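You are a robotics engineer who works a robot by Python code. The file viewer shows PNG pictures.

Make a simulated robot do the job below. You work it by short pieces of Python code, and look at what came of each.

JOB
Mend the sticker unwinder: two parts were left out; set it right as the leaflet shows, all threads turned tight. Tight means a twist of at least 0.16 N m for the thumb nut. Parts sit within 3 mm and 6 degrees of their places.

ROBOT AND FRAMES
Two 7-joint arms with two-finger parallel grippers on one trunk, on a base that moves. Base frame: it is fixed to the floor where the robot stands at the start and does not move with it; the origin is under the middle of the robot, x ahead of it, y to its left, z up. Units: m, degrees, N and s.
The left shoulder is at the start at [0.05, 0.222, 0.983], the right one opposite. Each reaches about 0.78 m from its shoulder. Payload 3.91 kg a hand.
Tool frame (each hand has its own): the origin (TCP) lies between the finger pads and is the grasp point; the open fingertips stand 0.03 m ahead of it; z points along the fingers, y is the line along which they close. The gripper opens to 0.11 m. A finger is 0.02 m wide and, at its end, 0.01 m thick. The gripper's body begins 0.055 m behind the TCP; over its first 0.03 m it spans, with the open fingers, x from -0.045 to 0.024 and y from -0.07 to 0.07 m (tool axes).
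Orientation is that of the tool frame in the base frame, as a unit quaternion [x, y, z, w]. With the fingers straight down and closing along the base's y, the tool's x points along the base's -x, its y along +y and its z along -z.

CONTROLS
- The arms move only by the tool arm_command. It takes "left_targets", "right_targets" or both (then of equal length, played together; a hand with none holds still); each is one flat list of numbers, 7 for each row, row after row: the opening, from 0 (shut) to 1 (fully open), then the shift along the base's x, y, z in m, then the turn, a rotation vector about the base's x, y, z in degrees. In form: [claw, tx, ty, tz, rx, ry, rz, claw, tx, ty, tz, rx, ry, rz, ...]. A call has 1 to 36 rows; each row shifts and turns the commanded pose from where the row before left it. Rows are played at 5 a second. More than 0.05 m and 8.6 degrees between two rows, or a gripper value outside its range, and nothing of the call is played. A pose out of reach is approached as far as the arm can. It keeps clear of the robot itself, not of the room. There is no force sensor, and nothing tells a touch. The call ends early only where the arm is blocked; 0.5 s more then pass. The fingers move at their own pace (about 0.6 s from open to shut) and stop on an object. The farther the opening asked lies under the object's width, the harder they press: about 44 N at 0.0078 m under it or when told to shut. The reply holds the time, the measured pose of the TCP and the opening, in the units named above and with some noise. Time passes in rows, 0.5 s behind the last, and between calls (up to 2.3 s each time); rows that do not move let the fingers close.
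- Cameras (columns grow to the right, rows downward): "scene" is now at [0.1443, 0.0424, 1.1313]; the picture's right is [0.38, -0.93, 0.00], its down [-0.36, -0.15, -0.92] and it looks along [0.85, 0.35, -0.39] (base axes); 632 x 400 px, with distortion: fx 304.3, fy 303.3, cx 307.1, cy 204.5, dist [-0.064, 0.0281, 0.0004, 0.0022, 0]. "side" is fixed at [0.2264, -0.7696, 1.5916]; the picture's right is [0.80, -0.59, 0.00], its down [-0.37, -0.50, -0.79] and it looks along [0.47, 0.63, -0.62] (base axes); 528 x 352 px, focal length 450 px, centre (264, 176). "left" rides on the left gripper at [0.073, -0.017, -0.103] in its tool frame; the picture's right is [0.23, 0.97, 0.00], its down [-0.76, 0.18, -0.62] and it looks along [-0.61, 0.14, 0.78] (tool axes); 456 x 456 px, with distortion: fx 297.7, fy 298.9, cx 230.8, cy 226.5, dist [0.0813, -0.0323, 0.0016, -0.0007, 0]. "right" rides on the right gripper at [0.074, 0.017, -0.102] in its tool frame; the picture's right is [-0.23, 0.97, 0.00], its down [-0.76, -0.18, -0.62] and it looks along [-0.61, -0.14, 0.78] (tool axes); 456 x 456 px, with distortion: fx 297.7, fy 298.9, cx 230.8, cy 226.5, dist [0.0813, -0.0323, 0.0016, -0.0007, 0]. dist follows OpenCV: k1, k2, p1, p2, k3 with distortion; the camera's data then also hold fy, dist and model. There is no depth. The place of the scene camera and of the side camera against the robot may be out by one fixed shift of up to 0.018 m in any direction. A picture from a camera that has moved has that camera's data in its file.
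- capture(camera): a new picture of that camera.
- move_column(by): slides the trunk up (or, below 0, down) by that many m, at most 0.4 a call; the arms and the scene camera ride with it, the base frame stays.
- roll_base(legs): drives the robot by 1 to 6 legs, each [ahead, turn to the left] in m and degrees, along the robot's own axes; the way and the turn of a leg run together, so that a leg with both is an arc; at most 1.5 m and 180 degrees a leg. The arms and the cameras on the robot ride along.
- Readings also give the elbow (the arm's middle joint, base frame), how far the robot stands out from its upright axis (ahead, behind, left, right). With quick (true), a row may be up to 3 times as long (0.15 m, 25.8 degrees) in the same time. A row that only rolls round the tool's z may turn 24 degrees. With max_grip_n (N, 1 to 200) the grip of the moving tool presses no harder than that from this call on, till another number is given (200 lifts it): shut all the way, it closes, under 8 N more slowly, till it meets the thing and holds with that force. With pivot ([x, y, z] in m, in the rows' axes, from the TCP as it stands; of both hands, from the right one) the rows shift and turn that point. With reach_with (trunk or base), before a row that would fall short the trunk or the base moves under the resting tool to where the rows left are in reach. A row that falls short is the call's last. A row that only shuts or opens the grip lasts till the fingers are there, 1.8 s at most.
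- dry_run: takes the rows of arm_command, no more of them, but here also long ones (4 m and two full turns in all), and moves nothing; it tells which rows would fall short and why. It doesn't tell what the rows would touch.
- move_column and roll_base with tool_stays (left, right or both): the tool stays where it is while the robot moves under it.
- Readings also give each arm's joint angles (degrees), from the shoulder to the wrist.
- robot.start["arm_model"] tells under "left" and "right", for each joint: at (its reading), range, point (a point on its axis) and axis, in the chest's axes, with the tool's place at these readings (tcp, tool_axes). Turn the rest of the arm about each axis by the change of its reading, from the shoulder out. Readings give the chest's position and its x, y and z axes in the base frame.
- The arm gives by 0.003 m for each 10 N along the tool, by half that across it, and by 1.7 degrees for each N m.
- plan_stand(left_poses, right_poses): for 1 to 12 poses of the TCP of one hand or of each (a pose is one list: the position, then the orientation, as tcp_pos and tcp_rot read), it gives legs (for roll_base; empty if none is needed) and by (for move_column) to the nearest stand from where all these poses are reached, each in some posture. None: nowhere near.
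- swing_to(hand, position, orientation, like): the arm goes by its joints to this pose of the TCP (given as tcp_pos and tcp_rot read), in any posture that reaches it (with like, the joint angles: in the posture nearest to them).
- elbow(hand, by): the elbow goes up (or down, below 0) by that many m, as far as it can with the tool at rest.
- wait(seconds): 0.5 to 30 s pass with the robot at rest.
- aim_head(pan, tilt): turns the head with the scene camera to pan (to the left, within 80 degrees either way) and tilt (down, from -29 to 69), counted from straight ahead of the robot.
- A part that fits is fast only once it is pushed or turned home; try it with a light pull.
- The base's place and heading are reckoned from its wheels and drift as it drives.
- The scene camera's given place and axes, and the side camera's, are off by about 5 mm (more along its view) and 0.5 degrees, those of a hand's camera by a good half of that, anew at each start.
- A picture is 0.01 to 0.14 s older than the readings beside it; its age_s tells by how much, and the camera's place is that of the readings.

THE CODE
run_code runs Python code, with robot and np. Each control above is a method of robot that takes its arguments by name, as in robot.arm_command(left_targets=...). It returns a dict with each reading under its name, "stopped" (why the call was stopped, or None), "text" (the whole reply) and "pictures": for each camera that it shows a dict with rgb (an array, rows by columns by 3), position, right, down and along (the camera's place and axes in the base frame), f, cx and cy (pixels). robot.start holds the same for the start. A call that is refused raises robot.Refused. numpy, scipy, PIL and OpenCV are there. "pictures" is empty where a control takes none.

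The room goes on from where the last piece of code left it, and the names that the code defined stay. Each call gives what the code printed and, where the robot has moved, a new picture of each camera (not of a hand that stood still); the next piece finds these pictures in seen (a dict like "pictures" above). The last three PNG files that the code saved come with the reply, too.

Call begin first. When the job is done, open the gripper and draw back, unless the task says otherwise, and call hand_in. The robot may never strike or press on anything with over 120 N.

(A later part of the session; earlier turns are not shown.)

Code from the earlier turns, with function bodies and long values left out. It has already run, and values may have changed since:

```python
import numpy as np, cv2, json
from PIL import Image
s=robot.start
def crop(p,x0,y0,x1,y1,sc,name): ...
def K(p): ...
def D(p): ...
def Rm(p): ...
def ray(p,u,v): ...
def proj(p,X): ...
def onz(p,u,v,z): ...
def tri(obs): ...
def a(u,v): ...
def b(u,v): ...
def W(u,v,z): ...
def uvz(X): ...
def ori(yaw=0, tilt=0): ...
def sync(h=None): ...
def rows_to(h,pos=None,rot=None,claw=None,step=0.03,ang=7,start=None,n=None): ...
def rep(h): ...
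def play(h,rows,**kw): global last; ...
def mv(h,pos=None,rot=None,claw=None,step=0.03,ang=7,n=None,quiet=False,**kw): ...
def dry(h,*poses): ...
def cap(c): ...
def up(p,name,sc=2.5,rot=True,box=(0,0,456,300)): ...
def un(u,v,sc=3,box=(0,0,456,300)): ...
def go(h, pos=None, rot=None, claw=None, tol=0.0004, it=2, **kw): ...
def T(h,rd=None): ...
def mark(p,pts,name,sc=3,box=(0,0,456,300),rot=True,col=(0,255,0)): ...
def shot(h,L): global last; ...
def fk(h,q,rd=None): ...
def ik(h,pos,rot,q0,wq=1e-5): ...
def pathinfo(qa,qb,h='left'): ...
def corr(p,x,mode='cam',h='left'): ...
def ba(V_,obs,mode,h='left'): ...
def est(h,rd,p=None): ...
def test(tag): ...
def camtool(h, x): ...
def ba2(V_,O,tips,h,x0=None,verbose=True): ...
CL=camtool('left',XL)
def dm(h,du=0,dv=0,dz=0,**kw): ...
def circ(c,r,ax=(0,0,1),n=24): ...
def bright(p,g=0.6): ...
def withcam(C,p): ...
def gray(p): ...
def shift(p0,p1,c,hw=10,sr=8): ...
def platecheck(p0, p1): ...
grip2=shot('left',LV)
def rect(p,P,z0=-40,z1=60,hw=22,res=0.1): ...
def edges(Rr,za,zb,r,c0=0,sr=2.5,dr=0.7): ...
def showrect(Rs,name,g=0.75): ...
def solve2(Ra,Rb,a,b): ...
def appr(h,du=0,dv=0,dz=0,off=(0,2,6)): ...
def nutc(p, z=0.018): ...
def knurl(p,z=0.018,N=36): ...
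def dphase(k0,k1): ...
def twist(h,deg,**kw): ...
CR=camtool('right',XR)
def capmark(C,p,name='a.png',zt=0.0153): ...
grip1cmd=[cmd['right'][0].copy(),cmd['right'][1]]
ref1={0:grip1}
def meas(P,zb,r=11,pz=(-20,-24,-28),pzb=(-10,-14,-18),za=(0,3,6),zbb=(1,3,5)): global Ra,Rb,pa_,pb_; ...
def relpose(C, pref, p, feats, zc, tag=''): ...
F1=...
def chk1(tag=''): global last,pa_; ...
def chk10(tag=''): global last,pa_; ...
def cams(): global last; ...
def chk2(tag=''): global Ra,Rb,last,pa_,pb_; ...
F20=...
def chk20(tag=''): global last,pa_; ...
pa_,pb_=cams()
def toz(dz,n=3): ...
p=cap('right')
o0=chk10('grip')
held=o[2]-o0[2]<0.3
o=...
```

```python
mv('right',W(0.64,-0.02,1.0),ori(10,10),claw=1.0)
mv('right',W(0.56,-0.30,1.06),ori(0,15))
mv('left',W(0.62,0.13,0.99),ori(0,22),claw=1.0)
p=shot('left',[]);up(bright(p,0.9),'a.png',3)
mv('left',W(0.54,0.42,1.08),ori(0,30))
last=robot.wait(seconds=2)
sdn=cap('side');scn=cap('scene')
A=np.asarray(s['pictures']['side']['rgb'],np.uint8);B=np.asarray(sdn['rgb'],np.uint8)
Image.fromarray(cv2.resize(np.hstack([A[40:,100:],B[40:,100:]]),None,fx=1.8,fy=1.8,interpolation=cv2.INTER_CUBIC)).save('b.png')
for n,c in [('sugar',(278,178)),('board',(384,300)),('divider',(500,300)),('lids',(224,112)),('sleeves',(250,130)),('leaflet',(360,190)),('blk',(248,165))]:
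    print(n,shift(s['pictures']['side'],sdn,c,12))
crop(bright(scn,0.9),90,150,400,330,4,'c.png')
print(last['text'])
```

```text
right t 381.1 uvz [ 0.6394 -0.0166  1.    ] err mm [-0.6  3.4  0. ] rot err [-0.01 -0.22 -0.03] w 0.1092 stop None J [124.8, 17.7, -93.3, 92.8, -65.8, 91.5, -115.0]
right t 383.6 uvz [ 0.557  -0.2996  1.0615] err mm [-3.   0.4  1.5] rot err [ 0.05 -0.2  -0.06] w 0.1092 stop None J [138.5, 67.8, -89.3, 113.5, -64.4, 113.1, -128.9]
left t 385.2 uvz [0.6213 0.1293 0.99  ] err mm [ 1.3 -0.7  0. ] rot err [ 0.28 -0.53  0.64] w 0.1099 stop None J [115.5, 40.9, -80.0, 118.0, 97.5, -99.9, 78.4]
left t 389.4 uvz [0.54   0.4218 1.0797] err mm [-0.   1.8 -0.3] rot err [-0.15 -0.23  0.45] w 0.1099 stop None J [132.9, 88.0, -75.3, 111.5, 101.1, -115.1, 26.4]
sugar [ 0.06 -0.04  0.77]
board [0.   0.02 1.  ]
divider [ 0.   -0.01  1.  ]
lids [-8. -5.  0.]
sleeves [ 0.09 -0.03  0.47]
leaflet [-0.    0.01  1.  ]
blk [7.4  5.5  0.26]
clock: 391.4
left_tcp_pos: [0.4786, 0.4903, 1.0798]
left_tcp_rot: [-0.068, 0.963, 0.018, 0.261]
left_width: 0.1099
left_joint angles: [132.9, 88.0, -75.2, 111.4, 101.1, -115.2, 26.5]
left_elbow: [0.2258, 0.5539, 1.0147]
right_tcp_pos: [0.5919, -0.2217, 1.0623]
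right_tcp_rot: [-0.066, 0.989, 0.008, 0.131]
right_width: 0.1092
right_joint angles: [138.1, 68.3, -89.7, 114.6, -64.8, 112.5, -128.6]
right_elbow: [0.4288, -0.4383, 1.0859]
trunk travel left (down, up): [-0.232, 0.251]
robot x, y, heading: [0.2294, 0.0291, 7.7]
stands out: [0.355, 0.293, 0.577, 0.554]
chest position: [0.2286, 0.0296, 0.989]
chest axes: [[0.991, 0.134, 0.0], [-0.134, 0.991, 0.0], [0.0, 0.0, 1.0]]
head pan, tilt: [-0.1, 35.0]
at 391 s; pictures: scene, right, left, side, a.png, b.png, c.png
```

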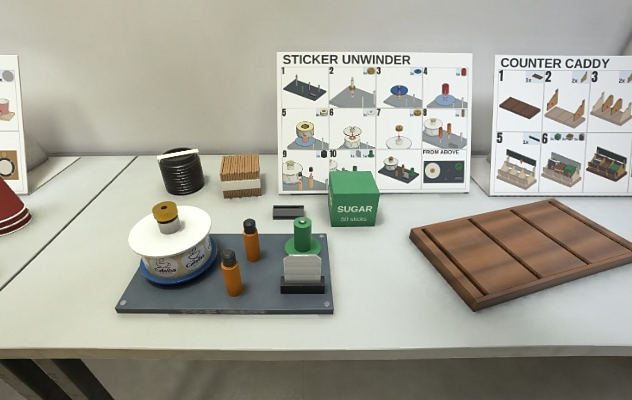

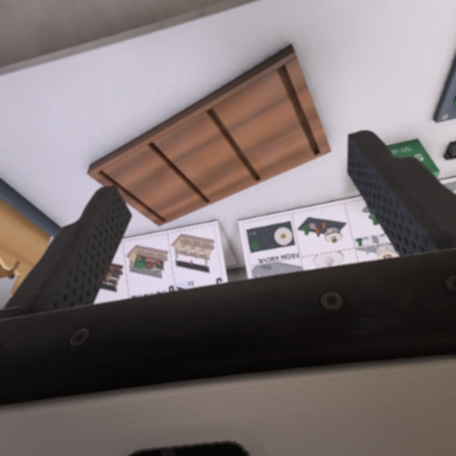

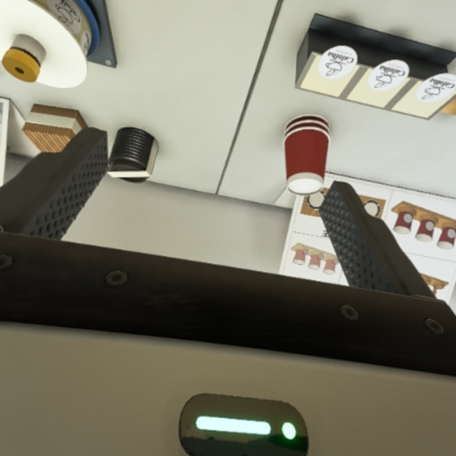

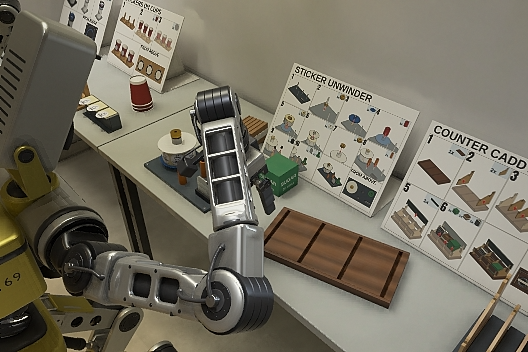

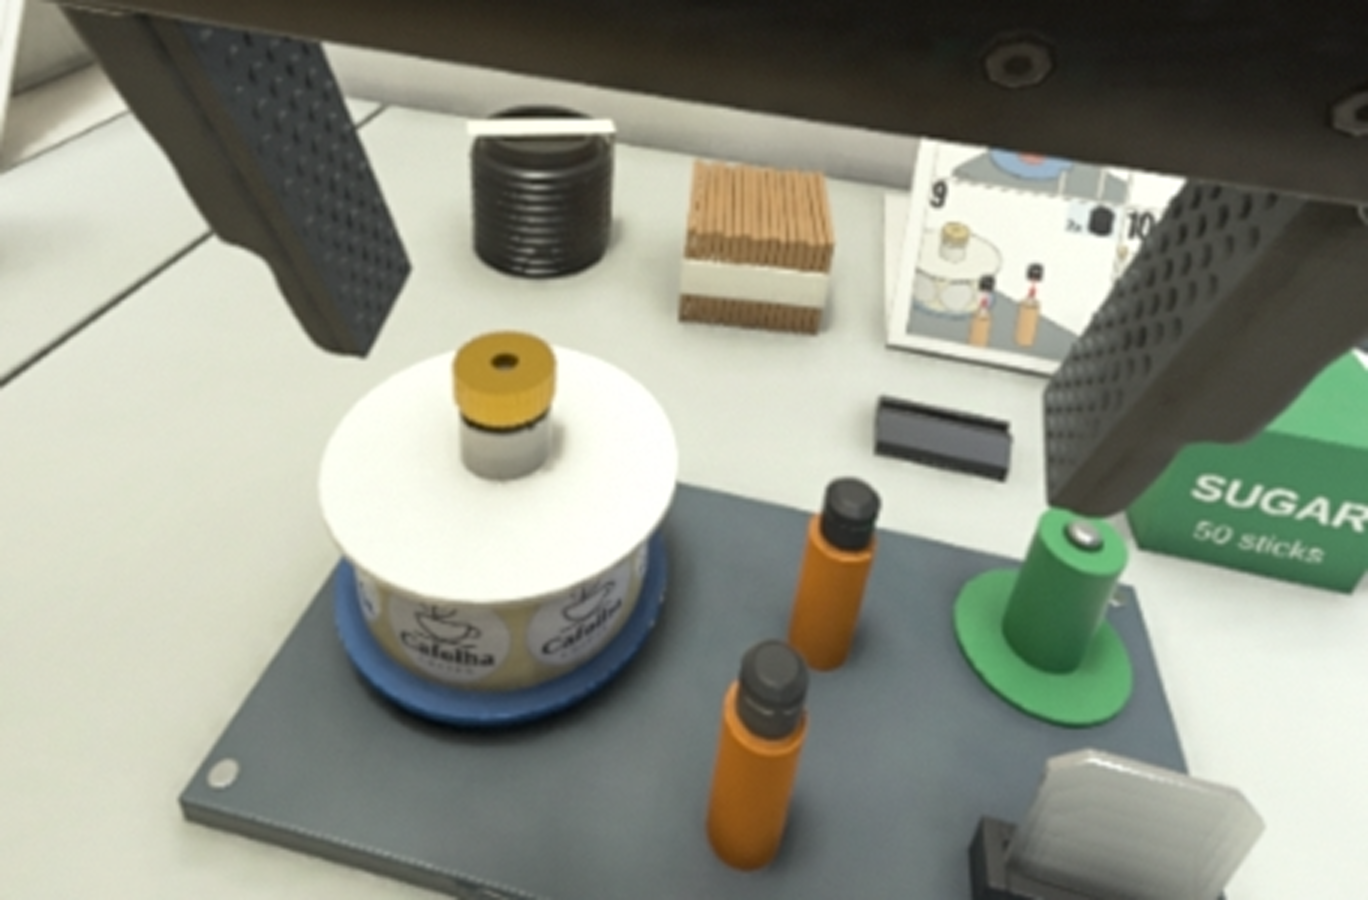

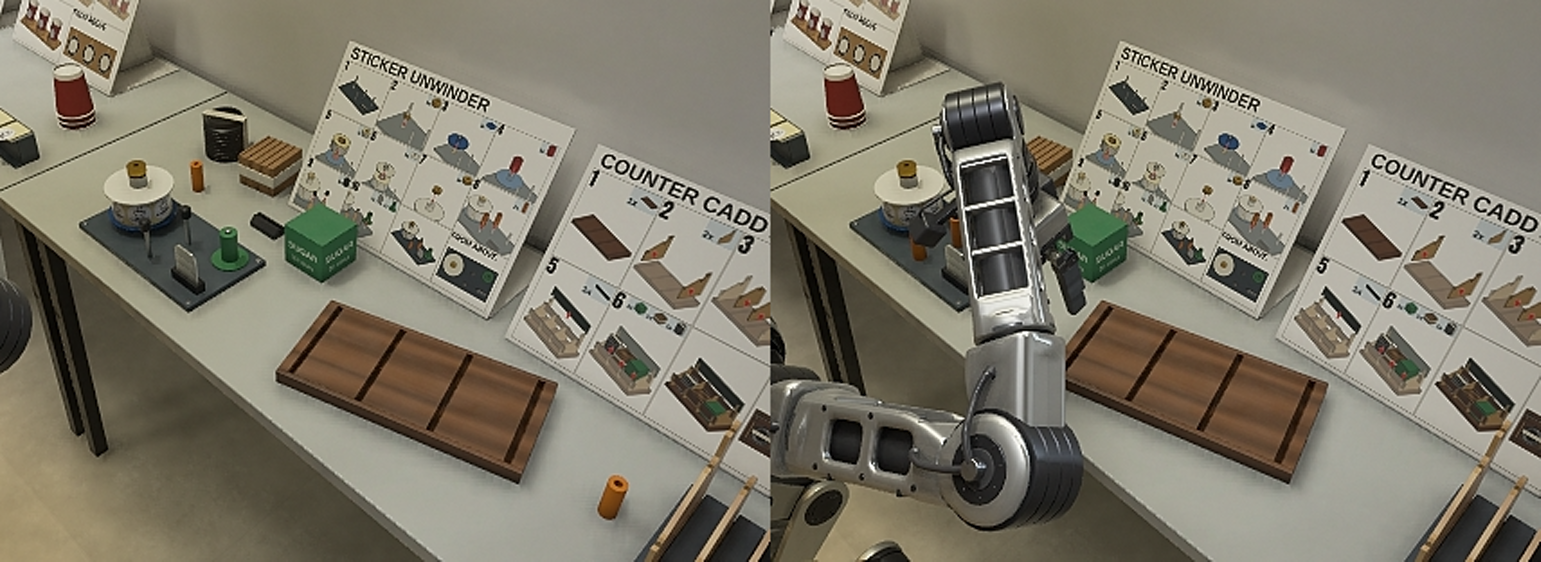

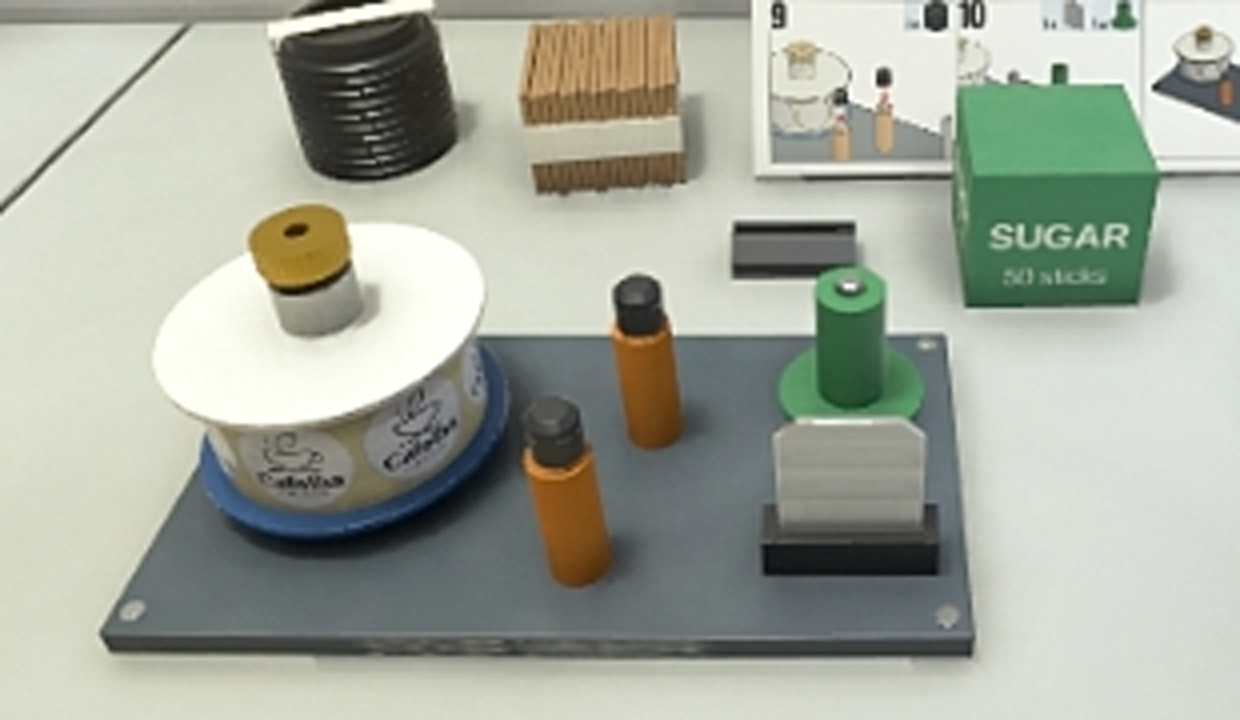

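Request:
hand_in()

```text
Handed in.
```

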